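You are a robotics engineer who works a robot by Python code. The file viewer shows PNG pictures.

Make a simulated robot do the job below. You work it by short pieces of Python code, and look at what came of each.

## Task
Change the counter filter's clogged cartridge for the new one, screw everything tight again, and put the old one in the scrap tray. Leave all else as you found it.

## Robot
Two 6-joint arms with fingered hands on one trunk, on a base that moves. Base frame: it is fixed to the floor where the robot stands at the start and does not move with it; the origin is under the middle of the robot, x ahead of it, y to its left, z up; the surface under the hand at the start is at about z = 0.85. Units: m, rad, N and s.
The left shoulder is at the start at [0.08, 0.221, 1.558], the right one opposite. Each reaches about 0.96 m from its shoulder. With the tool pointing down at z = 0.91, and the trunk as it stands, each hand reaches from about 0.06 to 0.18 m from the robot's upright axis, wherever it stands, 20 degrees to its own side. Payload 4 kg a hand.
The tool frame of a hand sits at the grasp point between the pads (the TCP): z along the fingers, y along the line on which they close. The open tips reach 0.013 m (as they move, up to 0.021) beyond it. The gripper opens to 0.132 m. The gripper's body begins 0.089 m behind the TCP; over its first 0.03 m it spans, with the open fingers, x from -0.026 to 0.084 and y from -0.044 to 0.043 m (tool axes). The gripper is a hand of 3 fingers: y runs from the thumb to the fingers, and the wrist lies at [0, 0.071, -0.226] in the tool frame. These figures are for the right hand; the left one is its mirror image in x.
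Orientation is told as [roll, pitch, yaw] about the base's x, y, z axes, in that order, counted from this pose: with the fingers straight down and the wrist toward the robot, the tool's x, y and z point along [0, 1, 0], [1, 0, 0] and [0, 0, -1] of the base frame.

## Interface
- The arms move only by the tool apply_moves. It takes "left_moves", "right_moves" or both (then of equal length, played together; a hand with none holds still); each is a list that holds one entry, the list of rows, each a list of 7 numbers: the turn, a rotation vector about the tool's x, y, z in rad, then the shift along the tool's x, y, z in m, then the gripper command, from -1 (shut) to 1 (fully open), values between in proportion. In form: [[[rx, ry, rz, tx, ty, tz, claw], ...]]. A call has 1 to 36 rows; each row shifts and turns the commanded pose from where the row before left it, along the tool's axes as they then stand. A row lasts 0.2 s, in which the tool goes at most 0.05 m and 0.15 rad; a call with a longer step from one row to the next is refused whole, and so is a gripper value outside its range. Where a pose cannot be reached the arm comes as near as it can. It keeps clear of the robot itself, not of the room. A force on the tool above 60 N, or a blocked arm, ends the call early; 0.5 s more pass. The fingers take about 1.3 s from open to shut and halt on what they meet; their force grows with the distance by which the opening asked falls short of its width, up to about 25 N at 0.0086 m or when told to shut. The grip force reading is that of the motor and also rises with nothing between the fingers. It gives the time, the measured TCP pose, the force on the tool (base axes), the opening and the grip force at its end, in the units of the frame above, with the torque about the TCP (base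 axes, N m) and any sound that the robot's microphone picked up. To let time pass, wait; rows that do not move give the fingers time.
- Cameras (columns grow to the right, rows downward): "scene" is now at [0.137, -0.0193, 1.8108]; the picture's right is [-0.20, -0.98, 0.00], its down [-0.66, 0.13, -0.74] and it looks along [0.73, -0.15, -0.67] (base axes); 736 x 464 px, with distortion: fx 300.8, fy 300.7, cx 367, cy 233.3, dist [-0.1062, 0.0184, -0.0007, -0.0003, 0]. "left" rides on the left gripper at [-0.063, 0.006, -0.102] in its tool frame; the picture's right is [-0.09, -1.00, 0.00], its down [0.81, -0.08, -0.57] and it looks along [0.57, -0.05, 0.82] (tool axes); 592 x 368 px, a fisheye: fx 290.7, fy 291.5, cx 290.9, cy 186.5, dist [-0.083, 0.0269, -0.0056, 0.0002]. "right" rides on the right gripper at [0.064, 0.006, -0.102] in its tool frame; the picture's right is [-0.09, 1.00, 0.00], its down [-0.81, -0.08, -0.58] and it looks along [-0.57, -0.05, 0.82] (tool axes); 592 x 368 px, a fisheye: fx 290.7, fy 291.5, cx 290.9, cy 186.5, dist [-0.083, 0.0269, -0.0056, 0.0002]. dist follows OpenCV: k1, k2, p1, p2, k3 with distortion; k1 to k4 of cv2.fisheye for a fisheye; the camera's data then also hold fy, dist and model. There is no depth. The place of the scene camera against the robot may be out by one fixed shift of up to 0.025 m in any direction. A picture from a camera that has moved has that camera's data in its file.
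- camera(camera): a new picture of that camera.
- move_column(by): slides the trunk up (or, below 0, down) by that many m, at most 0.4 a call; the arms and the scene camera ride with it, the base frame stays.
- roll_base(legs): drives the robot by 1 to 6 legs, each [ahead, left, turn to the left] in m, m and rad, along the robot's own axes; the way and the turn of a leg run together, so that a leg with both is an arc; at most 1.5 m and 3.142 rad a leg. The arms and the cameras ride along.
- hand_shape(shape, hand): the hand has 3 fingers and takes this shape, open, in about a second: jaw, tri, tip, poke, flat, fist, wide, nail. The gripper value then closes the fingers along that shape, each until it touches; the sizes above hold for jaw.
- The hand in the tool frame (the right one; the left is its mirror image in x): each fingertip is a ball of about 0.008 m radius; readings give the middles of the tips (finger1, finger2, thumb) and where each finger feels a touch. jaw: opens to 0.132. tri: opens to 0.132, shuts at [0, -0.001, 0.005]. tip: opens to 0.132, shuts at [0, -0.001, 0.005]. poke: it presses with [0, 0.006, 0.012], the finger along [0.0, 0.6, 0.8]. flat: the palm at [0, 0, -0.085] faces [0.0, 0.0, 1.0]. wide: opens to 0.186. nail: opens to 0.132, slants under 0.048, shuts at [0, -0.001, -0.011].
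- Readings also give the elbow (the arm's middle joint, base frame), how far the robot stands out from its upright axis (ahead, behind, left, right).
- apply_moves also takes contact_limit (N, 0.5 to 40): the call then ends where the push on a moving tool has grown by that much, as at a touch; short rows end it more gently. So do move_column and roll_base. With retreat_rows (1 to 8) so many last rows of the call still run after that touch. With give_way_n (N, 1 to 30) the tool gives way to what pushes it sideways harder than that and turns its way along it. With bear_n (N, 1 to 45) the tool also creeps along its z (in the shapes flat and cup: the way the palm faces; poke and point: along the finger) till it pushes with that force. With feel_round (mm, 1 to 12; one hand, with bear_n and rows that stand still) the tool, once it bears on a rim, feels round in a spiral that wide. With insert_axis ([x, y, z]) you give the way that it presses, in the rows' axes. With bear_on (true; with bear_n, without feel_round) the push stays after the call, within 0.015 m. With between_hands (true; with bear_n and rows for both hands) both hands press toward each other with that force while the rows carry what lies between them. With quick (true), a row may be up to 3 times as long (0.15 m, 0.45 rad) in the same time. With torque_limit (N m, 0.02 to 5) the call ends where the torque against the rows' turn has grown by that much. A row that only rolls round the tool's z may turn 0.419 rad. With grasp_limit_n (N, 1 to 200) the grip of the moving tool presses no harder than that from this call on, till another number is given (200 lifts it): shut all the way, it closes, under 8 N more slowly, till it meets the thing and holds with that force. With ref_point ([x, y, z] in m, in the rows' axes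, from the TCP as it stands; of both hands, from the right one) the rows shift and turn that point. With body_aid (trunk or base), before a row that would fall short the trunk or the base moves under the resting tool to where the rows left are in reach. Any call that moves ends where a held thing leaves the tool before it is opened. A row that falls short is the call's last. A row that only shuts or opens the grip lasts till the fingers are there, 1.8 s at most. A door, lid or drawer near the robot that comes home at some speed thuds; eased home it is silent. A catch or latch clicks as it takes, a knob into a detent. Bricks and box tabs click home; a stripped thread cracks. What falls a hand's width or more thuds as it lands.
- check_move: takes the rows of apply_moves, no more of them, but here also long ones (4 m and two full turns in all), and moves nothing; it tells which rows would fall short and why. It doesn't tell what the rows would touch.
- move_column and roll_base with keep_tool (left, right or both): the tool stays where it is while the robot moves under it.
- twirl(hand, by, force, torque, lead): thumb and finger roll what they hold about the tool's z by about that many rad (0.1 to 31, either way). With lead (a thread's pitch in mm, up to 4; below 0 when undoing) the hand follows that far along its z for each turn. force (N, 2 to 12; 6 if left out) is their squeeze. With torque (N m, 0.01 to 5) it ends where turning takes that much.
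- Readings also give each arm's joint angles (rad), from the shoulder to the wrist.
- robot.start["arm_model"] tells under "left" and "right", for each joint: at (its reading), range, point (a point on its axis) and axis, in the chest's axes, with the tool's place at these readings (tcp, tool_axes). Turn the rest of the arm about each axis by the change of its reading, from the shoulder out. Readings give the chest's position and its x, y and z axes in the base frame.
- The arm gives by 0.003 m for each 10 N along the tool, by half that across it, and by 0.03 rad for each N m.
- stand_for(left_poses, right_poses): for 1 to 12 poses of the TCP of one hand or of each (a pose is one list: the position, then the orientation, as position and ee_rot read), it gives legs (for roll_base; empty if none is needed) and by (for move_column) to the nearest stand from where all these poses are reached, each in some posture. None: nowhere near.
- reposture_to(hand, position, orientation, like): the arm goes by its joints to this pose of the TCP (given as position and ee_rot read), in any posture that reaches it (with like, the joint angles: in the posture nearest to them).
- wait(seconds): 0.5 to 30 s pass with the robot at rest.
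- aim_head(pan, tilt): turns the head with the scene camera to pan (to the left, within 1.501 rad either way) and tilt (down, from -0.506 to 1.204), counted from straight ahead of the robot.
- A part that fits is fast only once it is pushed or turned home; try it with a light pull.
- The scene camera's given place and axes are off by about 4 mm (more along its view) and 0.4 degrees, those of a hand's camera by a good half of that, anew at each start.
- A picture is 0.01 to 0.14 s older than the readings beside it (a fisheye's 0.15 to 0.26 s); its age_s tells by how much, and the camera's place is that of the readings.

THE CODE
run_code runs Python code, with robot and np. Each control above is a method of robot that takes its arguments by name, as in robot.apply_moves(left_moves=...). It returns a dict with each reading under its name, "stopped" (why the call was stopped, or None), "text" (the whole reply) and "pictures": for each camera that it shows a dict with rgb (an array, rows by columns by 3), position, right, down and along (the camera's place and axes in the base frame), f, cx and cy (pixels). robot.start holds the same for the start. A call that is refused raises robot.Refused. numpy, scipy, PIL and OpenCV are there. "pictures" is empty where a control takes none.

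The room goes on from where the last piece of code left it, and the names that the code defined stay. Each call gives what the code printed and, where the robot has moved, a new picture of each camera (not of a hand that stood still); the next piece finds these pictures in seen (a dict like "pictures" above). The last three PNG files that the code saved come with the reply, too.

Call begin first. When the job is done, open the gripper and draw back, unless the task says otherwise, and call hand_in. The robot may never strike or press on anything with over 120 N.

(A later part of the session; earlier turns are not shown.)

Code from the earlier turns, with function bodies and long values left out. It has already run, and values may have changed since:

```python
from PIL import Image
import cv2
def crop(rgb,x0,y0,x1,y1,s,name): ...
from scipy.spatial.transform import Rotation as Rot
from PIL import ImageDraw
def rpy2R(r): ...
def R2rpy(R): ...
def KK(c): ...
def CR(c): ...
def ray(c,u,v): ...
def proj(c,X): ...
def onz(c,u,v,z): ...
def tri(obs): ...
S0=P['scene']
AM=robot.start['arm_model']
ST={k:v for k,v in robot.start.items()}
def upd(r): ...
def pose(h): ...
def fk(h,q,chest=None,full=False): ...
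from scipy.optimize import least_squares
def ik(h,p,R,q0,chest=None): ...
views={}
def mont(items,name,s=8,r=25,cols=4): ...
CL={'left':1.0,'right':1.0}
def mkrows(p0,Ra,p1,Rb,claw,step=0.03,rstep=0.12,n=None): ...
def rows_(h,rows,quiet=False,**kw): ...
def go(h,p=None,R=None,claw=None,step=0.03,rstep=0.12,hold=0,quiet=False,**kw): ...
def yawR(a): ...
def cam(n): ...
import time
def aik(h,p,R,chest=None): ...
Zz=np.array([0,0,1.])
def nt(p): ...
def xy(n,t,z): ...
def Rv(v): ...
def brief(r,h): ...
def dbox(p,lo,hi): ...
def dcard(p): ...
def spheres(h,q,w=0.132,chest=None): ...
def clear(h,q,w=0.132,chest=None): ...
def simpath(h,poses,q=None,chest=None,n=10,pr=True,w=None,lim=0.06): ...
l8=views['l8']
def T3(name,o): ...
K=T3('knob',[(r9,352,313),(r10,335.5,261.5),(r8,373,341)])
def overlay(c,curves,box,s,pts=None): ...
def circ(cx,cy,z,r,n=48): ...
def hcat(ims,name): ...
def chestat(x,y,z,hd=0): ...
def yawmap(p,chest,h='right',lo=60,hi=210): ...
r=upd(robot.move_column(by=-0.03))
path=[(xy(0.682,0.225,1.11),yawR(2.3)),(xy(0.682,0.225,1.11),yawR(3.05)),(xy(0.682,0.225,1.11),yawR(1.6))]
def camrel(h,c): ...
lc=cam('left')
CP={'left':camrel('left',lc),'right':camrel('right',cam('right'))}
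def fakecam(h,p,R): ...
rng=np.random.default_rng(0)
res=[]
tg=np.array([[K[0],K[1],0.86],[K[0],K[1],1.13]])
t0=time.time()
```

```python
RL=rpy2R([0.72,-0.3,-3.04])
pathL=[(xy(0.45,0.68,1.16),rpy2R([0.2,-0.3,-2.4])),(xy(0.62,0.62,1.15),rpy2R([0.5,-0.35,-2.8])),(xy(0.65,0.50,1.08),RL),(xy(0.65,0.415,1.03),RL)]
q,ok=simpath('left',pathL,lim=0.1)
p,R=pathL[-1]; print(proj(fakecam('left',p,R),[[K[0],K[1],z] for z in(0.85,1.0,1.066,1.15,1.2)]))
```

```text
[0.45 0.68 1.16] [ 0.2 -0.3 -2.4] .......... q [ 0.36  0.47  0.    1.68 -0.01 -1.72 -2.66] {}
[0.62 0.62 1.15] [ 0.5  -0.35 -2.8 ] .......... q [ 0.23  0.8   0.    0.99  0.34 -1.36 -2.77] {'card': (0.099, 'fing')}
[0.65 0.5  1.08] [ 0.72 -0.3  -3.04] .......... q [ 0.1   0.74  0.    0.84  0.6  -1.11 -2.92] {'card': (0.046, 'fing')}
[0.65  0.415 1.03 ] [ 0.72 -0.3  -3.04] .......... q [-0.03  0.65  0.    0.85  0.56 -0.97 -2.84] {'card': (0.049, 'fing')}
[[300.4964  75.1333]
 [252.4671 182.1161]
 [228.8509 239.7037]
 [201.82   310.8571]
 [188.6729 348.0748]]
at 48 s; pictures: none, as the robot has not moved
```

```python
for i,(p,R) in enumerate(pathL):
    r=go('left',p,R,**({'contact_limit':5} if i>=2 else {}))
    if r['stopped']: break
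upd(robot.wait(seconds=0.5))
views['l12']=cam('left')
for i,(p,R) in enumerate([(xy(0.682,0.225,1.11),yawR(2.3)),(xy(0.682,0.225,1.11),yawR(3.05)),(xy(0.682,0.225,1.105),yawR(1.6))]):
    r=go('right',p,R); upd(robot.wait(seconds=0.5)); views[f'r{12+i}']=cam('right')
    if r['stopped']: break
hcat([Image.fromarray(views[k]['rgb']) for k in('r12','r13','r14')],'a.png')
```

```text
left t 49.5 p [0.6251, 0.5213, 1.1616] rpy [0.201, -0.302, -2.401] F [0.3, 0.4, -0.3] T [0.0, 0.0, 0.0] w 0.1319 gf 0.0 | stop: None
left t 51.5 p [0.7709, 0.4142, 1.1483] rpy [0.497, -0.352, -2.799] F [0.3, 0.2, 0.4] T [-0.01, 0.0, -0.01] w 0.1319 gf 0.1 | stop: None
left t 57.7 p [0.7678, 0.2976, 1.0786] rpy [0.716, -0.301, -3.035] F [-0.6, 0.6, 1.6] T [0.04, 0.02, 0.01] w 0.1319 gf 0.1 | stop: None
left t 62.3 p [0.7401, 0.2103, 1.0311] rpy [0.72, -0.294, -3.046] F [-1.0, 0.0, -0.3] T [0.04, -0.01, 0.01] w 0.1319 gf 0.0 | stop: None
right t 63.8 p [0.7175, 0.0202, 1.1088] rpy [0.003, -0.001, 2.295] F [0.6, -0.8, 0.1] T [-0.02, 0.0, -0.03] w 0.1314 gf 0.0 | stop: None
right t 66.3 p [0.7184, 0.02, 1.1096] rpy [-0.001, 0.001, 3.056] F [-0.5, -0.2, 0.1] T [0.01, -0.02, 0.01] w 0.1314 gf 0.1 | stop: None
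right t 69.9 p [0.7164, 0.02, 1.1074] rpy [-0.003, 0.003, 1.596] F [0.0, -0.8, 0.0] T [-0.03, 0.0, 0.02] w 0.1314 gf 0.0 | stop: None
at 70 s; pictures: scene, right, left, a.png
```

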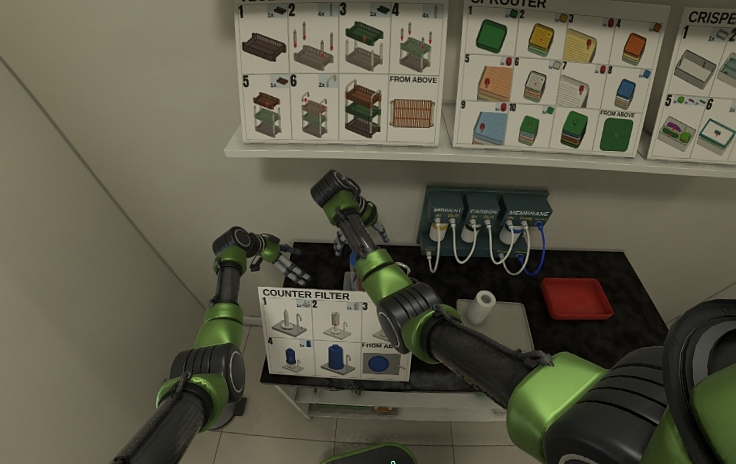

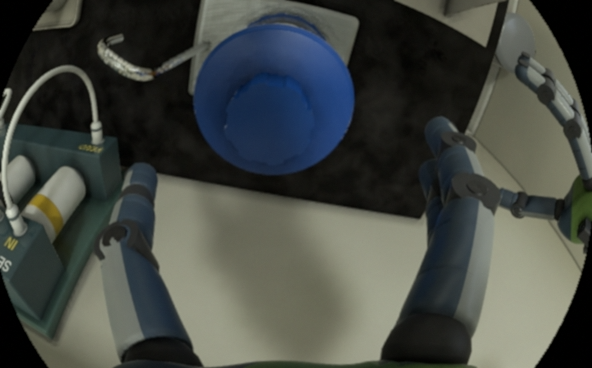

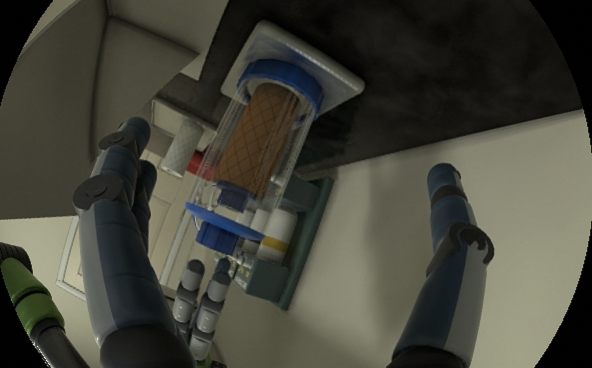

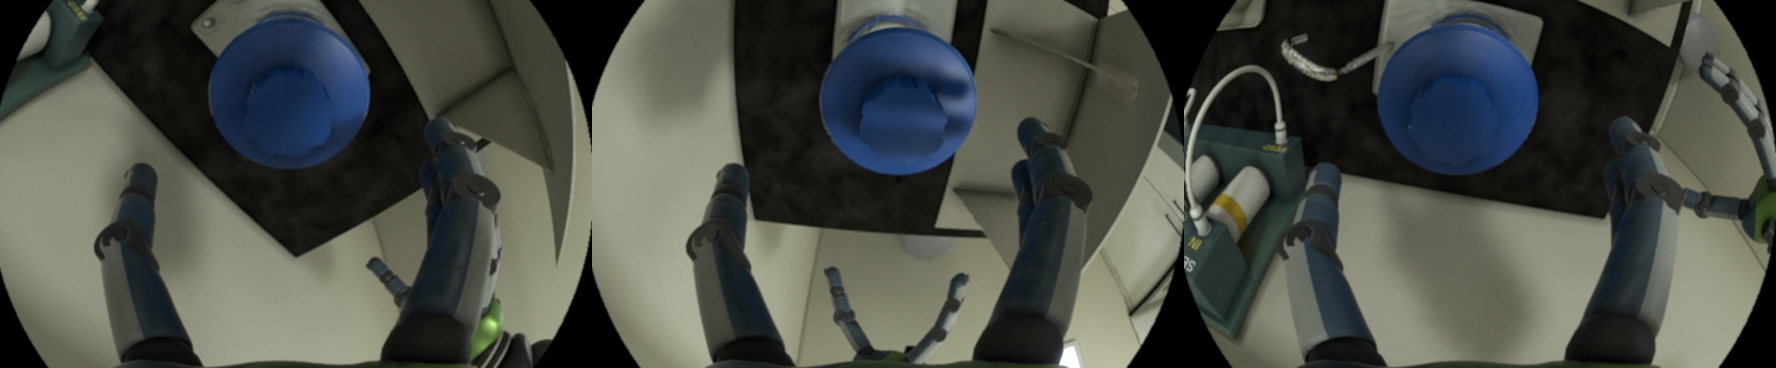

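```python
def rect(c,ctr,zlo,zhi,hw,res=0.00025,grid=True,gain=1.4):
    ctr=np.array([ctr[0],ctr[1],0]); d=ctr-c['position']; d[2]=0; d/=np.linalg.norm(d); u=np.cross(d,Zz)
    us=np.arange(-hw,hw,res); zs=np.arange(zhi,zlo,-res); U,Z=np.meshgrid(us,zs)
    X=ctr+U.reshape(-1,1)*u+Z.reshape(-1,1)*Zz; uv=proj(c,X).astype(np.float32)
    im=cv2.remap(c['rgb'],uv[:,0].reshape(U.shape),uv[:,1].reshape(U.shape),cv2.INTER_CUBIC)
    im=Image.fromarray(np.clip(im*gain,0,255).astype(np.uint8)); dr=ImageDraw.Draw(im)
    if grid:
        for z in np.arange(np.ceil(zlo*100),zhi*100)/100:
            y=(zhi-z)/res; dr.line([0,y,14,y],fill=(255,255,0)); dr.text((16,y-5),f'{z:.2f}',fill=(255,255,0)); dr.line([hw/res-3,y,hw/res+3,y],fill=(255,255,0))
        for a in np.arange(-int(hw*100),int(hw*100)+1)/100:
            x=(a+hw)/res; dr.line([x,0,x,10],fill=(255,255,0)); dr.text((x-5,12),f'{a*100:.0f}',fill=(255,255,0))
    return im
def topv(c,ctr,z,hw,res=0.0002,gain=1.4,circles=()):
    a=np.arange(-hw,hw,res); U,V=np.meshgrid(a,a)
    X=np.c_[ctr[0]-V.ravel(),ctr[1]-U.ravel(),np.full(U.size,z)]; uv=proj(c,X).astype(np.float32)
    im=cv2.remap(c['rgb'],uv[:,0].reshape(U.shape),uv[:,1].reshape(U.shape),cv2.INTER_CUBIC)
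    im=Image.fromarray(np.clip(im*gain,0,255).astype(np.uint8)); dr=ImageDraw.Draw(im); m=hw/res
    dr.line([m-8,m,m+8,m],fill=(255,255,0));dr.line([m,m-8,m,m+8],fill=(255,255,0))
    for r in circles:
        for t in np.linspace(0,2*np.pi,60): x,y=m+r/res*np.cos(t),m+r/res*np.sin(t); dr.ellipse([x-1,y-1,x+1,y+1],fill=(255,255,0))
    return im
def bluecont(c,near):
    a=c['rgb'].astype(float); m=((a[...,2]-a[...,0])/(a.sum(2)+20)>0.17).astype(np.uint8)
    m=cv2.morphologyEx(m,cv2.MORPH_OPEN,np.ones((3,3)))
    cs,_=cv2.findContours(m,cv2.RETR_EXTERNAL,cv2.CHAIN_APPROX_NONE)
    cs=[x for x in cs if cv2.pointPolygonTest(x,tuple(map(float,near)),False)>0]
    return cs[0][:,0].astype(float)
def rays(c,uv): return np.array([ray(c,u,v) for u,v in uv])
def fitcirc(data,x0,fixz=None):
    def f(x):
        o=[]
        z=x[2] if fixz is None else fixz
        for c,D in data:
            X=c['position']+D*((z-c['position'][2])/D[:,2])[:,None]; o.append(np.hypot(X[:,0]-x[0],X[:,1]-x[1])-x[3])
        return np.concatenate(o)
    s=least_squares(f,x0,loss='cauchy',f_scale=0.0005); return s.x,np.median(abs(s.fun))
data=[(views[k],rays(views[k],bluecont(views[k],proj(views[k],K)[0])[::3])) for k in('r11','r12','r13','r14','r10','r9')]
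x,e=fitcirc(data[:4],[K[0],K[1],1.04,0.05]); print(x,e)
x2,e=fitcirc(data,[K[0],K[1],1.04,0.05]); print(x2,e)
for d in data: print(fitcirc([d],x,fixz=x2[2]))
F=x2[:2].copy()
rect(views['l12'],F,0.82,1.10,0.09).save('a.png')
hcat([topv(views[k],F,1.064,0.04,circles=[0.021]) for k in('r11','r12','r13','r14')],'b.png')
```

```text
[0.7063 0.0116 1.0496 0.0471] 0.0007912379519121812
[0.7073 0.0117 1.0472 0.0478] 0.0009796602350092762
(array([0.7072, 0.012 , 1.0521, 0.0478]), np.float64(0.00030799266758014046))
(array([0.709 , 0.0114, 1.0496, 0.0479]), np.float64(0.00031733959158189093))
(array([0.7068, 0.0144, 1.0496, 0.0481]), np.float64(0.0005245467084651761))
(array([0.707 , 0.0109, 1.0496, 0.0479]), np.float64(0.0003079433540620763))
(array([ 0.7079,  0.0131, -0.2175,  0.0489]), np.float64(0.0009683804372413972))
(array([0.7059, 0.0092, 1.0495, 0.0467]), np.float64(0.002136901162344093))
at 70 s; pictures: a.png, b.png
```

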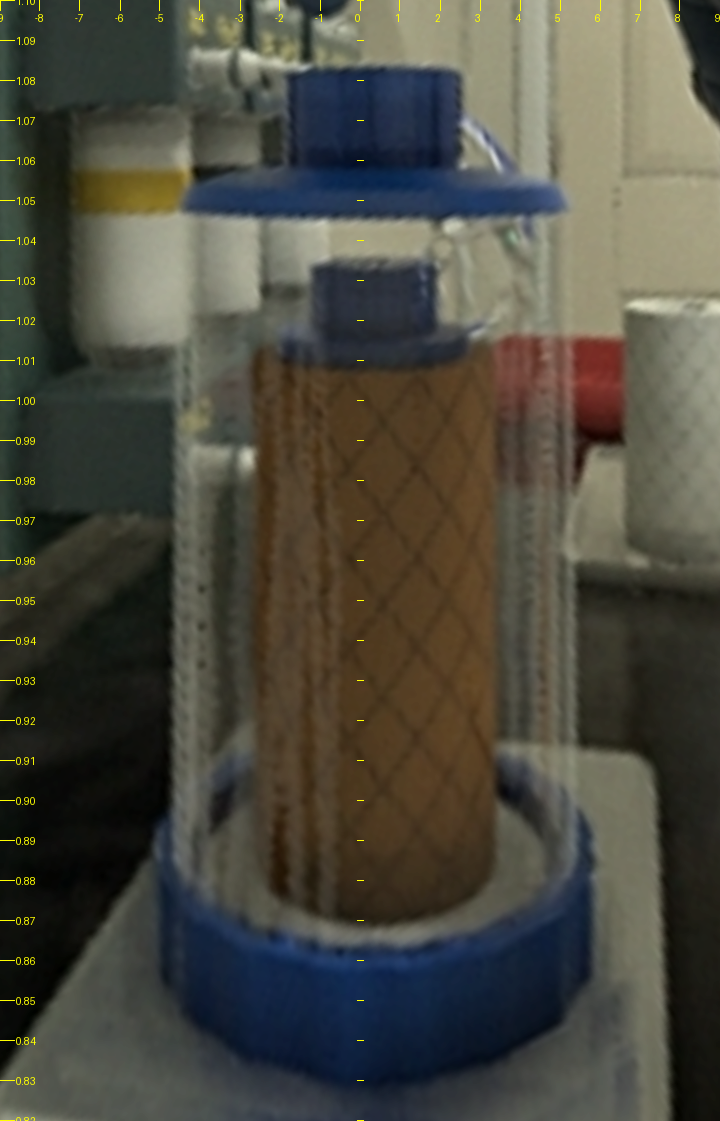

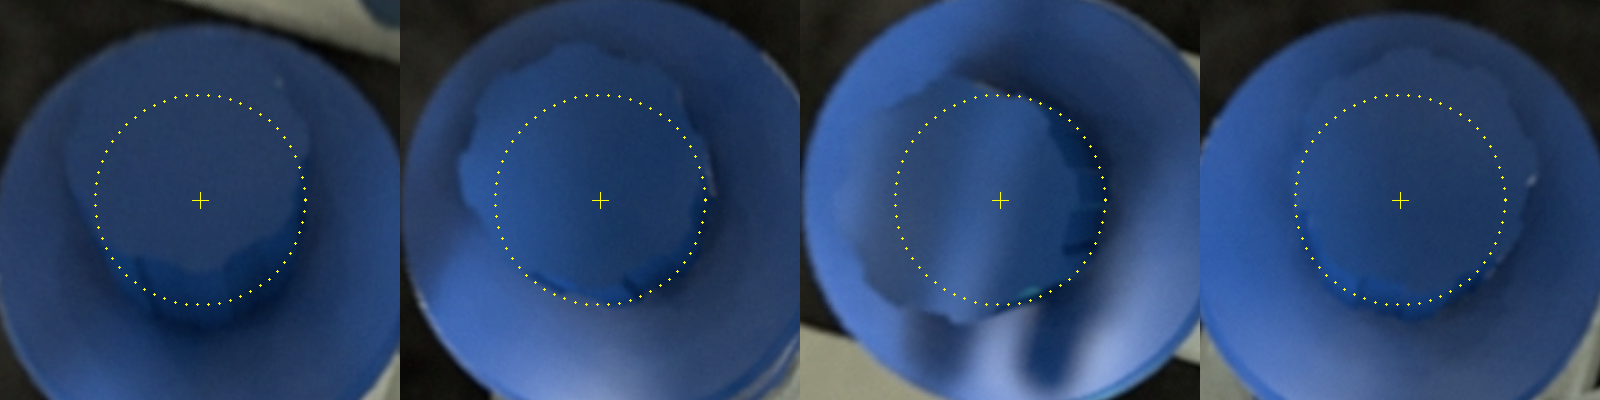

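```python
r11,r12,r13,r14=[views[k] for k in('r11','r12','r13','r14')]
T3('spout top start',[(r14,153,73),(r11,160,44)])
T3('spout foot',[(r14,207,45),(r11,211,27)])
T3('spout tip',[(r14,122,37),(S0,366.5,316)])
for z in(1.02,1.03,1.04): print(z,nt(onz(r14,153,73,z)),nt(onz(r14,130,70,z)),nt(onz(r14,103,48,z)))
def cw(w): return float(np.clip(-1+2*w/0.132,-1,1))
def grip(h,c,n=1,**kw): return rows_(h,[[0,0,0,0,0,0,c]]*n,**kw)
go('right',[F[0],F[1],1.115],yawR(1.6))
for w in(0.10,0.06,0.043,0.03,0.065):
    r=grip('right',cw(w),2,quiet=True); print(w,r['right_width'],r['right_fingertips'])
crop(r14['rgb'],80,10,240,110,6,'a.png')
```

```text
spout top start [ 0.6783 -0.0699  1.0272] nt [0.67   0.127  1.0272] [ 0.9 -1.2 -1.4  0.5]
spout foot [ 0.6793 -0.0736  0.8747] nt [0.672  0.1237 0.8747] [ 0.7 -0.9 -1.1  0.3]
spout tip [ 0.6457 -0.1195  0.9877] nt [0.6529 0.0702 0.9877] [-1.9  2.2 -0.5  0.7]
1.02 [0.6731 0.1229 1.02  ] [0.6719 0.1023 1.02  ] [0.6546 0.0743 1.02  ]
1.03 [0.6701 0.1276 1.03  ] [0.669  0.1081 1.03  ] [0.6527 0.0816 1.03  ]
1.04 [0.6672 0.1324 1.04  ] [0.6662 0.1139 1.04  ] [0.6508 0.0889 1.04  ]
right t 71.2 p [0.7076, 0.0126, 1.1121] rpy [0.008, 0.0, 1.597] F [-0.5, -0.2, 0.3] T [-0.03, -0.03, 0.01] w 0.1314 gf 0.1 | stop: None
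0.1 0.0994 [[0.012, 0.0573, 0.0063], [-0.0106, 0.0573, 0.0051], [0.0004, -0.059, 0.0044]]
0.06 0.0601 [[0.012, 0.038, 0.0055], [-0.0123, 0.0384, 0.0051], [0.0002, -0.0395, 0.0046]]
0.043 0.0424 [[0.0125, 0.0289, 0.0053], [-0.012, 0.029, 0.005], [0.0, -0.0301, 0.0042]]
0.03 0.0291 [[0.0119, 0.0206, 0.0044], [-0.0127, 0.0219, 0.0041], [0.0, -0.0201, 0.003]]
0.065 0.064 [[0.012, 0.0405, 0.0048], [-0.0126, 0.0394, 0.0057], [0.0003, -0.0411, 0.0042]]
at 78 s; pictures: scene, right, a.png
```

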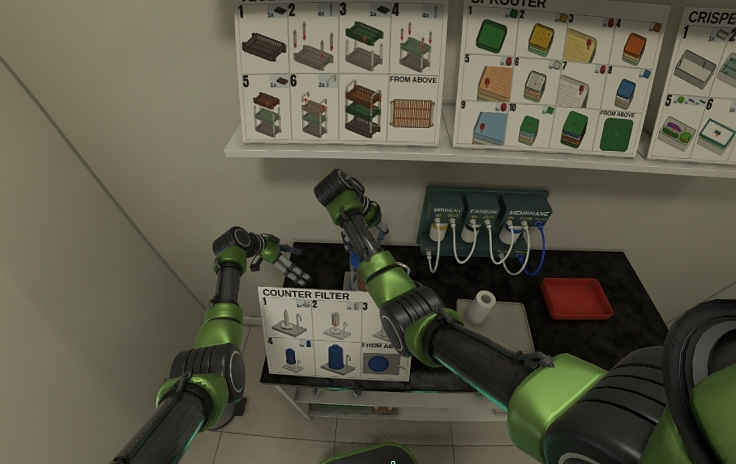

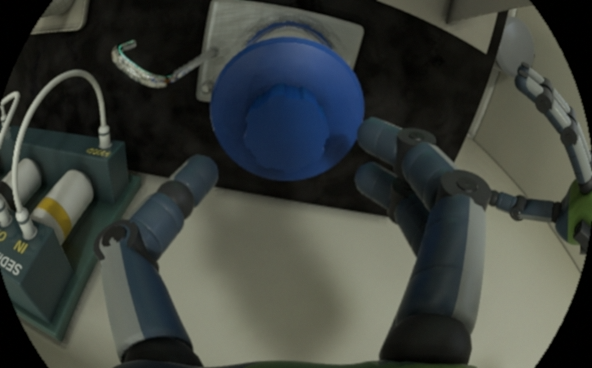

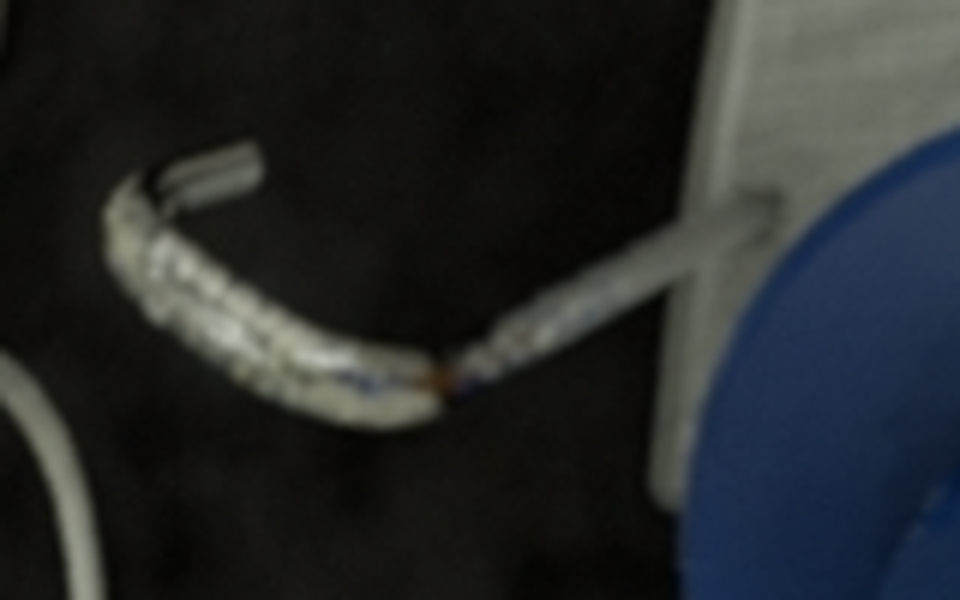

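```python
def goto(h,p,R,tol=0.0007,it=3,quiet=False,**kw):
    r=go(h,p,R,quiet=True,hold=1,**kw)
    for i in range(it):
        if r['stopped']: break
        p1,R1=pose(h)
        if np.linalg.norm(p1-p)<tol and Rot.from_matrix(R1@R.T).magnitude()<0.006: break
        r=go(h,p,R,quiet=True,hold=1,**kw)
    if not quiet: brief(r,h)
    return r
def ft(h='right',s=0.6):
    r=upd(robot.wait(seconds=s)); return r
goto('right',np.array([F[0],F[1],1.095]),yawR(1.5))
goto('right',np.array([F[0],F[1],1.075]),yawR(1.5),contact_limit=4)
print(ft()['text'])
l=cam('left'); a=rect(l,F,1.0,1.14,0.07)
r=grip('right',-1,3,grasp_limit_n=8); print(r['text'])
l=cam('left'); hcat([a,rect(l,F,1.0,1.14,0.07)],'a.png')
```

```text
right t 81.1 p [0.707, 0.0094, 1.0936] rpy [0.002, -0.006, 1.502] F [-0.3, 0.0, -0.4] T [-0.03, -0.01, 0.01] w 0.064 gf 0.0 | stop: None
right t 84.4 p [0.7074, 0.0126, 1.0746] rpy [0.002, -0.004, 1.498] F [-0.4, -0.2, -0.5] T [-0.03, -0.01, -0.03] w 0.064 gf 0.0 | stop: None
clock: 85.0
left_position: [0.74, 0.2106, 1.031]
left_ee_rot: [0.72, -0.294, -3.046]
left_force: [0.3, 1.0, 0.2]
left_mean force: [0.17, -0.48, 0.16]
left_wrist_torque: [-0.03, -0.04, 0.0]
left_width: 0.1319
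left_finger_force: 0.0
left_shape: jaw
left_fingertips: [[-0.012, 0.0739, 0.0051], [0.0124, 0.0743, 0.0049], [0.0, -0.0756, 0.0041]]
left_joint angles: [-0.033, 0.616, 0.0, 0.911, 0.557, -0.995, -2.833]
left_elbow: [0.3638, 0.3664, 1.2709]
right_position: [0.7073, 0.0125, 1.0746]
right_ee_rot: [0.003, -0.003, 1.492]
right_force: [0.0, -0.8, 0.1]
right_mean force: [-0.09, 0.27, -0.23]
right_wrist_torque: [0.0, 0.01, -0.02]
right_width: 0.064
right_finger_force: 0.1
right_shape: jaw
right_fingertips: [[0.012, 0.0405, 0.0048], [-0.0126, 0.0394, 0.0057], [0.0003, -0.0411, 0.0042]]
right_joint angles: [-0.241, 0.682, 0.0, 1.047, -0.696, -1.897, -1.426]
right_elbow: [0.3736, -0.0001, 1.2892]
trunk travel left (down, up): [-0.805, 0.035]
robot x, y, heading: [0.0361, 0.1542, 0.0]
stands out: [0.788, 0.29, 0.295, 0.307]
chest position: [0.0419, 0.1562, 1.5523]
chest axes: [[1.0, 0.0004, -0.0037], [-0.0004, 1.0, -0.0003], [0.0037, 0.0003, 1.0]]
head pan, tilt: [-0.248, 0.85]
right t 87.0 p [0.7074, 0.0124, 1.0747] rpy [0.003, -0.005, 1.492] F [-0.2, -0.2, 2.3] T [0.04, 0.01, 0.01] w 0.0369 gf 6.1 | stop: None
   extra {'left_mean force': [0.04, -0.04, -0.06], 'right_mean force': [0.02, 0.31, 0.6], 'right_touch': [[0.0096, 0.0243, 0.009], [-0.0079, 0.0212, 0.0042], [0.0012, -0.0201, 0.0045]]}
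clock: 87.0
left_position: [0.7399, 0.2106, 1.031]
left_ee_rot: [0.72, -0.294, -3.046]
left_force: [0.1, -0.4, 0.4]
left_mean force: [0.04, -0.04, -0.06]
left_wrist_torque: [-0.02, -0.01, -0.02]
left_width: 0.1319
left_finger_force: 0.0
left_shape: jaw
left_fingertips: [[-0.012, 0.0739, 0.0051], [0.0124, 0.0743, 0.0049], [0.0, -0.0756, 0.0041]]
left_joint angles: [-0.033, 0.616, 0.0, 0.909, 0.557, -0.995, -2.833]
left_elbow: [0.3666, 0.3697, 1.2727]
right_position: [0.7074, 0.0124, 1.0747]
right_ee_rot: [0.003, -0.005, 1.492]
right_force: [-0.2, -0.2, 2.3]
right_mean force: [0.02, 0.31, 0.6]
right_wrist_torque: [0.04, 0.01, 0.01]
right_width: 0.0369
right_finger_force: 6.1
right_shape: jaw
right_fingertips: [[0.0126, 0.0279, 0.005], [-0.0127, 0.0257, 0.0047], [0.0013, -0.0273, 0.0037]]
right_touch: [[0.0096, 0.0243, 0.009], [-0.0079, 0.0212, 0.0042], [0.0012, -0.0201, 0.0045]]
right_joint angles: [-0.239, 0.684, 0.0, 1.045, -0.695, -1.895, -1.426]
right_elbow: [0.3748, -0.0022, 1.2878]
right joints allow a turn about the tool's z of: [0.175, -1.571]
trunk travel left (down, up): [-0.805, 0.035]
robot x, y, heading: [0.0361, 0.1542, 0.0]
stands out: [0.788, 0.29, 0.295, 0.307]
chest position: [0.0425, 0.1553, 1.5529]
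chest axes: [[1.0, 0.0004, -0.0034], [-0.0004, 1.0, -0.0003], [0.0034, 0.0003, 1.0]]
head pan, tilt: [-0.248, 0.85]
at 87 s; pictures: scene, right, a.png
```

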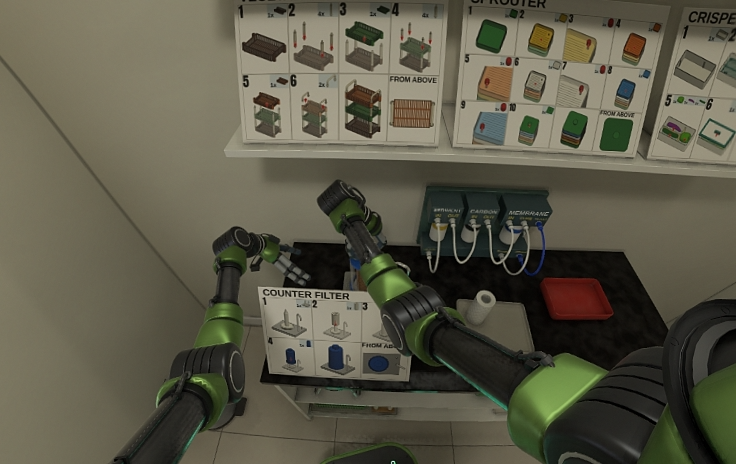

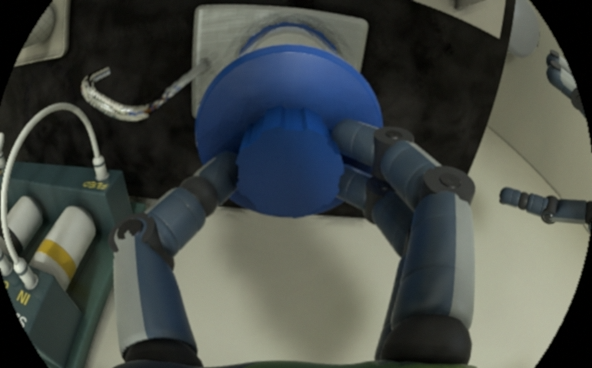

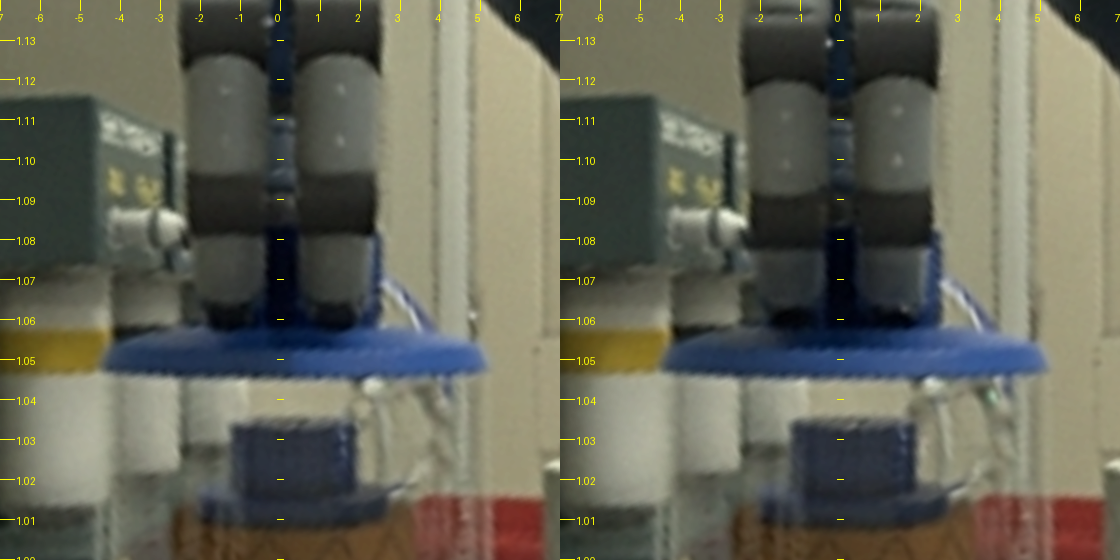

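```python
def circum(h='right'):
    t=np.array(ST[h+'_fingertips'])[:,:2]; A=2*(t[1:]-t[0]); b=(t[1:]**2).sum(1)-(t[0]**2).sum(); c=np.linalg.solve(A,b)
    p,R=pose(h); return c,np.linalg.norm(t[0]-c)-0.008,p+R@np.r_[c,0]
print(circum())
F=np.array([0.7045,0.0130])
for y in(3.0,2.3,1.5):
    grip('right',cw(0.062),2,quiet=True)
    goto('right',np.array([F[0],F[1],1.077]),yawR(y),rstep=0.14)
    r=grip('right',-1,3,grasp_limit_n=8); ft(); print(circum(),ST['right_mean force'])
l=cam('left'); rect(l,F,1.0,1.14,0.07).save('a.png')
```

```text
(array([0.0022, 0.0013]), np.float64(0.02059188520566219), array([0.7053, 0.0138, 1.0747]))
right t 93.1 p [0.7055, 0.0135, 1.0791] rpy [0.001, 0.002, 2.994] F [0.2, 0.2, -0.7] T [-0.02, 0.0, 0.0] w 0.0624 gf 0.1 | stop: None
right t 94.8 p [0.7058, 0.0135, 1.0788] rpy [0.001, 0.0, 2.994] F [0.3, -0.4, -0.5] T [0.03, 0.06, 0.01] w 0.0385 gf 7.6 | stop: None
   extra {'left_mean force': [0.19, -0.08, -0.12], 'right_mean force': [0.08, -0.15, 0.01], 'right_touch': [[0.0098, 0.0208, 0.0051], [-0.0101, 0.0211, 0.0045], [0.0002, -0.0205, 0.0028]]}
(array([0.    , 0.0011]), np.float64(0.020034146791773382), array([0.7045, 0.0136, 1.0788])) [-0.18, -0.01, -0.12]
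right t 100.6 p [0.7047, 0.0134, 1.0769] rpy [-0.003, 0.003, 2.294] F [0.3, -0.5, -0.6] T [-0.02, 0.0, -0.02] w 0.0615 gf 0.0 | stop: None
right t 102.4 p [0.705, 0.014, 1.0779] rpy [-0.003, 0.003, 2.294] F [1.7, -1.2, 0.6] T [0.01, 0.0, 0.05] w 0.0368 gf 6.4 | stop: None
   extra {'left_mean force': [0.0, -0.01, -0.08], 'right_mean force': [0.33, -0.41, 0.27], 'right_touch': [[0.0087, 0.0216, 0.0053], [-0.0074, 0.0214, 0.0043], [0.0015, -0.0211, 0.0042]]}
(array([0.001 , 0.0011]), np.float64(0.020257437271680646), array([0.7034, 0.0143, 1.0777])) [1.62, -1.82, 0.08]
right t 108.6 p [0.7039, 0.0124, 1.0751] rpy [-0.004, 0.0, 1.502] F [0.3, -0.3, 0.5] T [-0.03, -0.01, 0.0] w 0.0617 gf 0.1 | stop: None
right t 110.6 p [0.7037, 0.0129, 1.0759] rpy [-0.004, 0.0, 1.5] F [0.3, -1.2, 0.1] T [0.0, -0.03, 0.01] w 0.0383 gf 7.6 | stop: None
   extra {'left_mean force': [0.15, 0.04, -0.03], 'right_mean force': [-0.11, -0.34, 0.07], 'right_touch': [[0.0085, 0.0199, 0.0048], [-0.0091, 0.02, 0.0044], [0.0, -0.021, 0.0042]]}
(array([ 0.001 , -0.0001]), np.float64(0.020822619982331335), array([0.7027, 0.0129, 1.0759])) [-0.45, -1.79, 0.34]
at 111 s; pictures: scene, a.png
```

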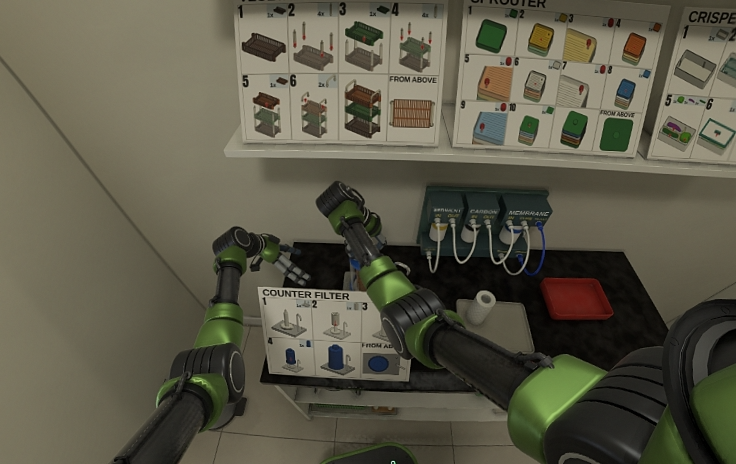

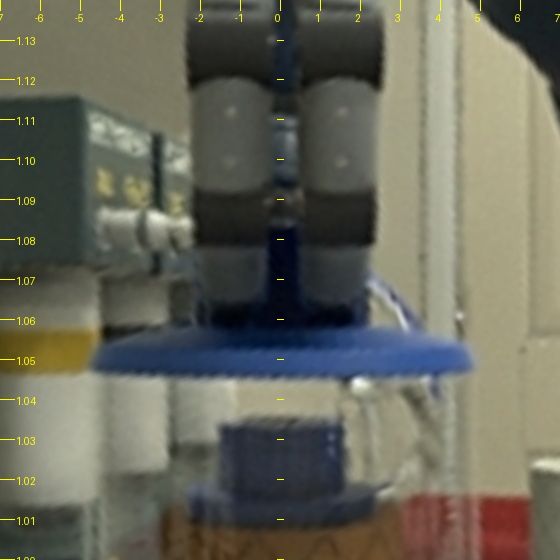

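```python
F=np.array([0.704,0.0133])
Lref=cam('left')
r=grip('right',-1,3,grasp_limit_n=200)
for i in range(8):
    r=rows_('right',[[0,0,-0.03,0,0,0,-1]],quiet=True)
    print(r['right_ee_rot'],r['right_force'],r['right_wrist_torque'],r['right_width'],r['right_fingertips'][2],[ (k,v) for k,v in r.items() if 'sound' in k or 'hear' in k])
    if r['stopped'] or abs(r['right_wrist_torque'][2])>1.5: break
l=cam('left'); hcat([rect(Lref,F,0.82,1.10,0.09),rect(l,F,0.82,1.10,0.09)],'a.png')
```

```text
right t 112.0 p [0.7037, 0.0127, 1.0755] rpy [-0.002, -0.001, 1.502] F [-0.8, -2.0, 0.9] T [0.07, 0.02, -0.01] w 0.0374 gf 25.4 | stop: None
   extra {'left_mean force': [0.13, 0.02, 0.02], 'right_mean force': [-0.58, -2.18, 0.16], 'right_touch': [[0.0089, 0.0202, 0.0056], [-0.0102, 0.0201, 0.0052], [0.0004, -0.0205, 0.0031]]}
[0.0, -0.003, 1.522] [0.3, -2.5, 0.0] [0.08, -0.01, -0.23] 0.0374 [0.0006, -0.0266, 0.0028] []
[-0.003, -0.004, 1.545] [0.5, -1.8, 0.2] [0.01, -0.04, -0.47] 0.0374 [0.0006, -0.0266, 0.0028] []
[0.002, -0.005, 1.573] [1.5, -2.0, -0.2] [0.06, -0.04, -0.48] 0.0374 [0.0006, -0.0266, 0.0028] []
[-0.001, -0.006, 1.601] [1.4, -1.6, 0.6] [0.03, 0.02, -0.45] 0.0374 [0.0006, -0.0266, 0.0028] []
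[-0.006, -0.003, 1.634] [1.9, -1.1, 0.1] [0.03, 0.02, -0.47] 0.0374 [0.0006, -0.0266, 0.0028] []
[-0.002, 0.003, 1.663] [2.2, -2.7, -0.4] [0.09, 0.04, -0.45] 0.0374 [0.0006, -0.0266, 0.0028] []
[-0.003, 0.001, 1.697] [3.7, -1.1, 0.3] [0.08, -0.01, -0.38] 0.0374 [0.0006, -0.0266, 0.0028] []
[-0.003, -0.003, 1.73] [2.1, -0.6, 1.0] [0.07, 0.02, -0.43] 0.0374 [0.0006, -0.0266, 0.0028] []
at 116 s; pictures: scene, right, a.png
```

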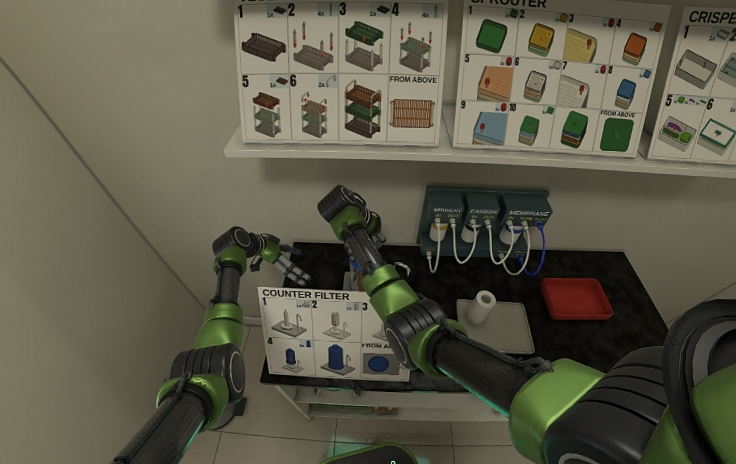

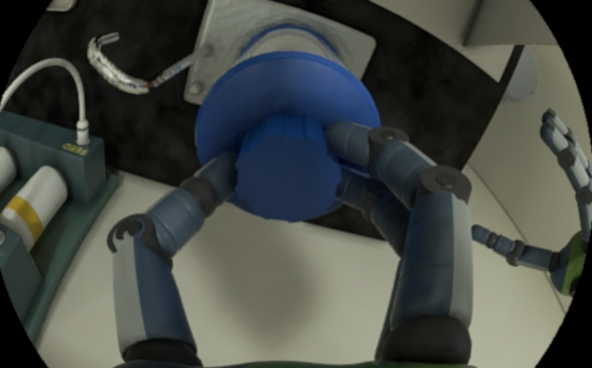

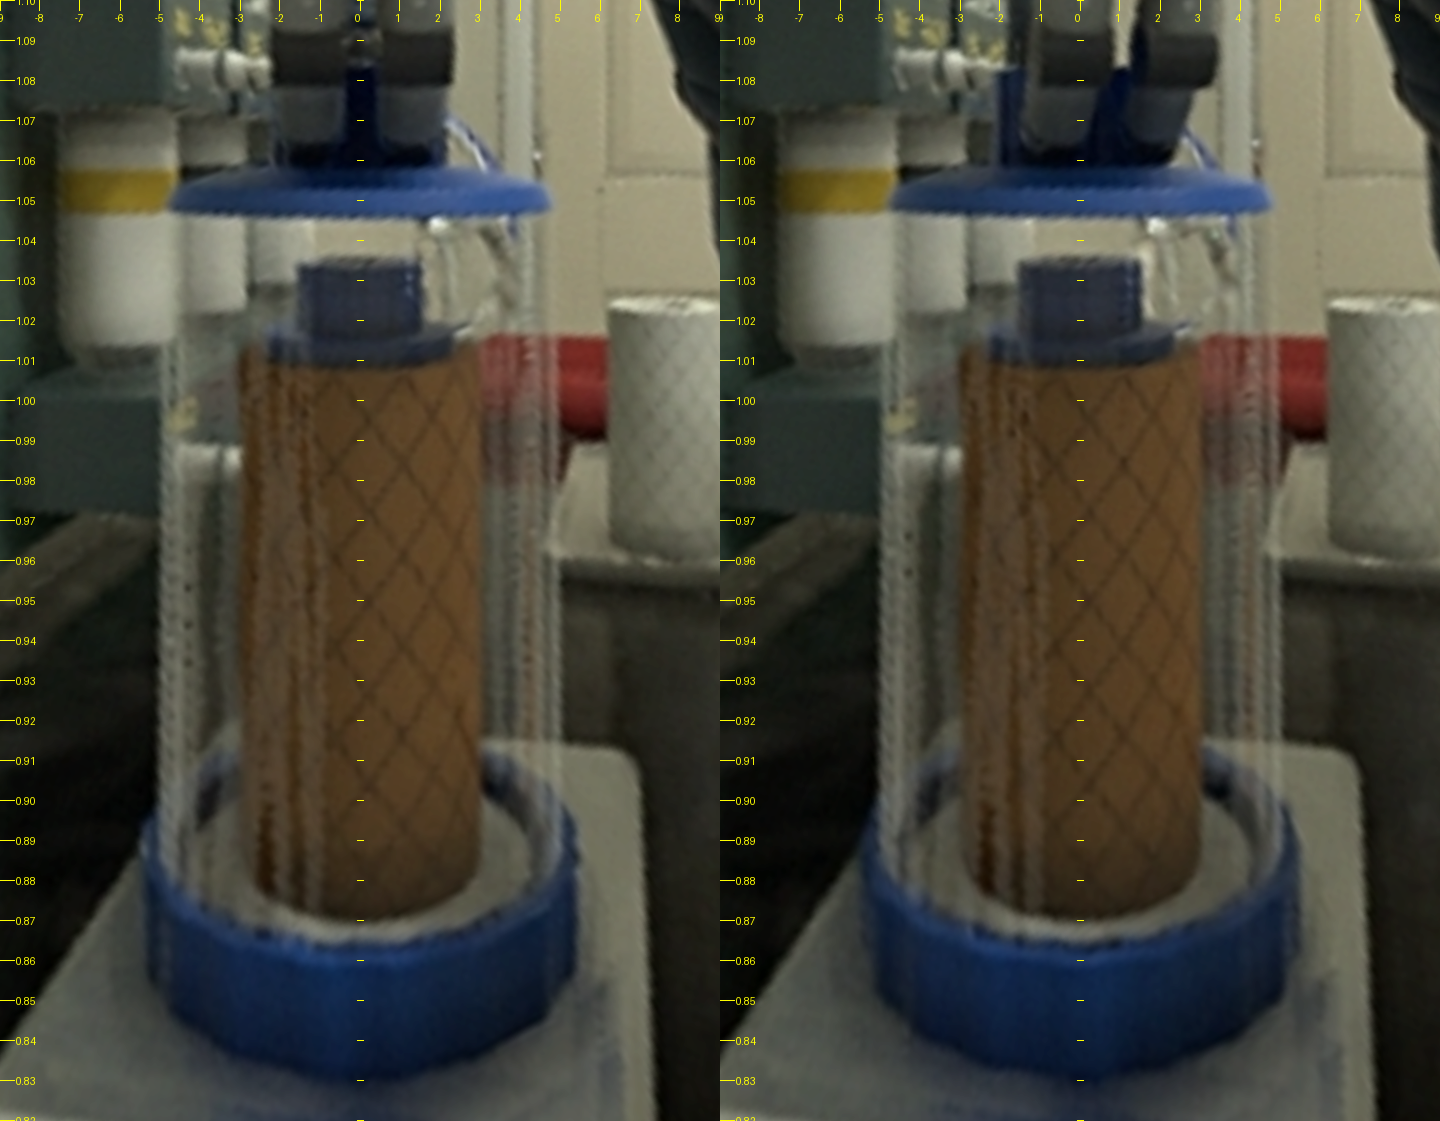

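```python
LOG=[]; ANG={'a':1.73-1.502}
def yaw(h='right'): return ST[h+'_ee_rot'][2]%(2*np.pi)
def extra(r): return {k:v for k,v in r.items() if k not in robot.start and 'allow a turn' not in k and 'mean force' not in k and 'touch' not in k}
def turn(to,step=0.1,pitch=0.0,tmax=1.0,fz=0.0,pr=True,sub=1,kz=0.00012,kxy=0.00006):
    out=[]
    while True:
        y0=yaw(); d=to-y0
        if abs(d)<0.02: break
        d=np.clip(d,-step,step); Fv=np.array(ST['right_force']); p,R=pose('right')
        dz=pitch*d/(2*np.pi)+np.clip(kz*(Fv[2]-fz),-0.0006,0.0006)*(abs(Fv[2]-fz)>1.0)
        sh=np.array([kxy*Fv[0]*(abs(Fv[0])>1.5),kxy*Fv[1]*(abs(Fv[1])>1.5),dz])
        r=rows_('right',mkrows(p,R,p+sh,Rv([0,0,d])@R,CL['right'],n=sub),quiet=True)
        ANG['a']+=yaw()-y0; tz=r['right_wrist_torque'][2]
        out.append((ANG['a'],tz,r['right_position'][2],*r['right_force']))
        if pr or extra(r): print('ang %.2f yaw %.2f Tz %.2f'%(ANG['a'],yaw(),tz),r['right_position'],r['right_force'],r['right_width'],extra(r))
        if r['stopped'] or abs(tz)>tmax or np.linalg.norm(r['right_force'])>20: print('halt'); LOG.extend(out); return False
    LOG.extend(out); return True
turn(3.0,step=0.1)
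l=cam('left'); hcat([rect(Lref,F,0.98,1.10,0.07),rect(l,F,0.98,1.10,0.07)],'a.png')
```

```text
ang 0.33 yaw 1.83 Tz -0.27 [0.7036, 0.0126, 1.0756] [1.8, -0.2, -0.1] 0.0374 {}
ang 0.43 yaw 1.93 Tz -0.15 [0.7037, 0.0126, 1.0757] [1.8, 0.7, 0.7] 0.0374 {}
ang 0.53 yaw 2.03 Tz -0.03 [0.7035, 0.0128, 1.0757] [4.8, -1.9, -0.6] 0.0374 {}
ang 0.64 yaw 2.14 Tz -0.06 [0.7037, 0.0128, 1.0759] [2.8, -0.5, 0.3] 0.0374 {}
ang 0.73 yaw 2.24 Tz -0.03 [0.7037, 0.0128, 1.0759] [2.9, -0.1, -0.5] 0.0374 {}
ang 0.83 yaw 2.33 Tz -0.02 [0.7039, 0.0128, 1.0758] [1.0, 0.0, 0.2] 0.0374 {}
ang 0.94 yaw 2.44 Tz -0.05 [0.7037, 0.013, 1.0761] [3.0, 0.6, 1.6] 0.0369 {}
ang 1.03 yaw 2.53 Tz -0.06 [0.7038, 0.013, 1.0761] [1.2, 1.1, 1.0] 0.0368 {}
ang 1.14 yaw 2.64 Tz -0.09 [0.7039, 0.0131, 1.0762] [-0.7, -1.0, -0.4] 0.0368 {}
ang 1.23 yaw 2.73 Tz -0.04 [0.704, 0.0133, 1.0762] [-1.2, -2.1, 0.5] 0.0367 {}
ang 1.33 yaw 2.84 Tz -0.07 [0.704, 0.0132, 1.0763] [-2.2, -1.6, 0.7] 0.0366 {}
ang 1.44 yaw 2.94 Tz -0.05 [0.704, 0.0133, 1.0763] [-1.6, -1.0, -0.6] 0.0366 {}
ang 1.49 yaw 3.00 Tz -0.04 [0.7041, 0.0133, 1.0764] [-2.0, -1.2, 0.3] 0.0366 {}
at 127 s; pictures: scene, right, a.png
```

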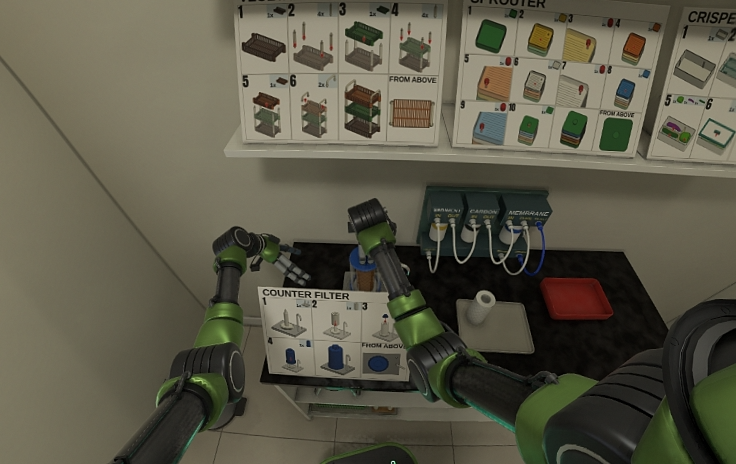

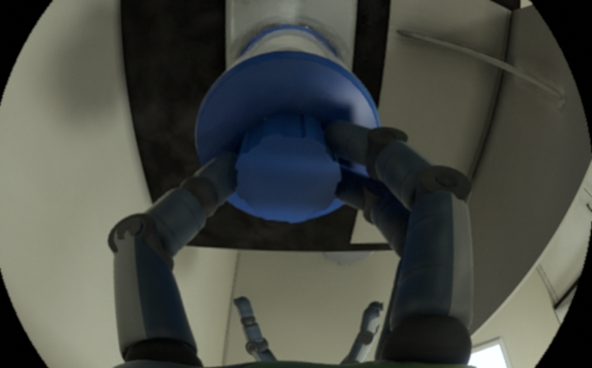

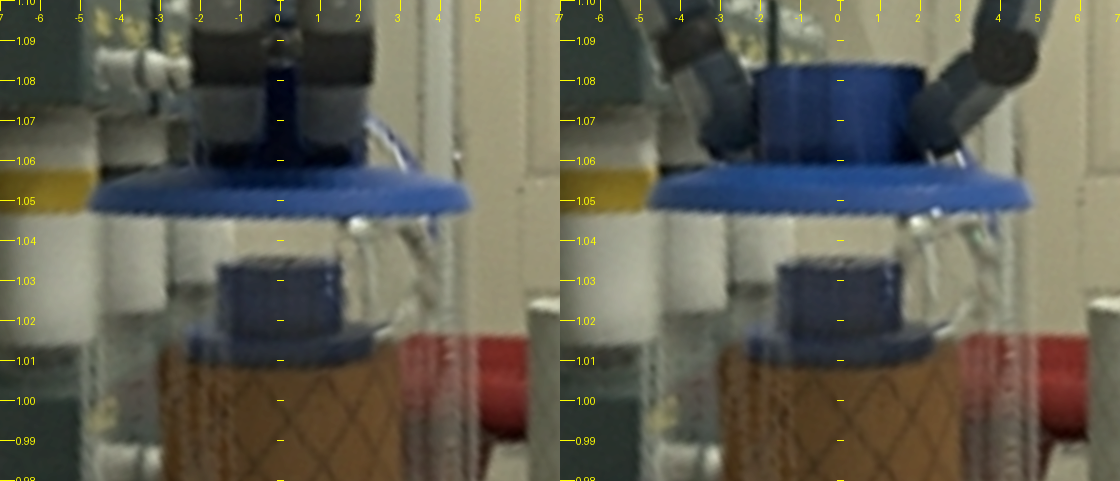

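```python
def lidz(c=None,z0=1.04,z1=1.075,off=(-0.04,-0.03)):
    c=cam('left') if c is None else c
    res=0.0001; im=np.array(rect(c,F,z0,z1,0.05,res=res,grid=False,gain=1)).astype(float)
    s=im[:,int((0.05+off[0])/res):int((0.05+off[1])/res)].mean(1); b=(s[:,2]-s[:,0])/(s.sum(1)+20)
    g=np.gradient(cv2.GaussianBlur(b[:,None],(1,31),6)[:,0]); return round(z1-g.argmin()*res,4),round(z1-g.argmax()*res,4)
print(lidz(Lref),lidz())
def shift(h,d,n=1,hold=0,quiet=True,**kw):
    p,R=pose(h); return rows_(h,mkrows(p,R,p+np.array(d,float),R,CL[h],n=n)+[[0,0,0,0,0,0,CL[h]]]*hold,quiet,**kw)
def pulltest(d=0.002):
    f0=ft()['right_mean force']; shift('right',[0,0,d]); f1=ft()['right_mean force']; z=ST['right_position'][2]; shift('right',[0,0,-d]); return f0,f1,z
def regrip(y,z,wopen=0.06,lim=200):
    grip('right',cw(wopen),1,quiet=True)
    goto('right',np.array([F[0],F[1],z]),yawR(y),rstep=0.14,tol=0.0012,it=2,quiet=True)
    r=grip('right',-1,2,quiet=True,grasp_limit_n=lim)
    c=circum(); print('  regrip',r['right_position'],r['right_width'],'ctr',c[2][:2],'F',r['right_force'],extra(r))
for k in range(3):
    regrip(1.5,1.076+0.0035*ANG['a']/6.283)
    ok=turn(3.0,step=0.38,sub=3,pitch=0.0035,pr=False)
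    print('ang %.2f'%ANG['a'],'Tz',[round(a[1],2) for a in LOG[-4:]],pulltest(),lidz())
    if not ok: break
```

```text
(np.float64(1.047), np.float64(1.0532)) (np.float64(1.0477), np.float64(1.0584))
  regrip [0.7043, 0.0116, 1.0763] 0.038 ctr [0.7041 0.0117] F [-0.9, -2.4, -0.3] {}
ang 3.00 Tz [-0.08, -0.03, -0.09, -0.06] ([2.56, 0.63, -0.55], [2.69, -0.46, -4.12], 1.0776) (np.float64(1.0484), np.float64(1.058))
  regrip [0.7037, 0.013, 1.0772] 0.0378 ctr [0.703  0.0133] F [-0.5, -2.5, 0.7] {}
ang 4.49 Tz [-0.04, -0.06, -0.07, -0.09] ([0.01, 1.42, -0.29], [-0.84, 2.38, -4.04], 1.0777) (np.float64(1.049), np.float64(1.0583))
  regrip [0.7039, 0.012, 1.0772] 0.0374 ctr [0.7038 0.0122] F [-0.2, -0.5, -0.1] {}
ang 5.99 Tz [-0.06, -0.07, -0.05, -0.04] ([2.81, 0.61, 0.1], [3.01, 0.63, -1.34], 1.0791) (np.float64(1.05), np.float64(1.0593))
at 166 s; pictures: scene
```

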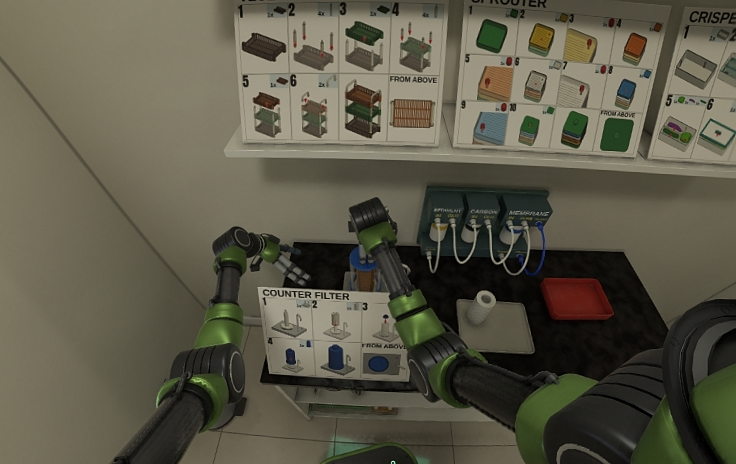

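```python
def pulltest(d=0.004,back=True):
    f0=ft()['right_mean force']; z0=ST['right_position'][2]; shift('right',[0,0,d],n=2); f1=ft()['right_mean force']; z=ST['right_position'][2]; lz=lidz()[0]
    if back: shift('right',[0,0,-d],n=2)
    return f0[2],f1[2],round(z-z0,4),lz
print(pulltest(0.004), lidz())
```

```text
(0.01, -6.35, 0.0009, np.float64(1.0499)) (np.float64(1.0503), np.float64(1.0597))
at 168 s; pictures: scene
```

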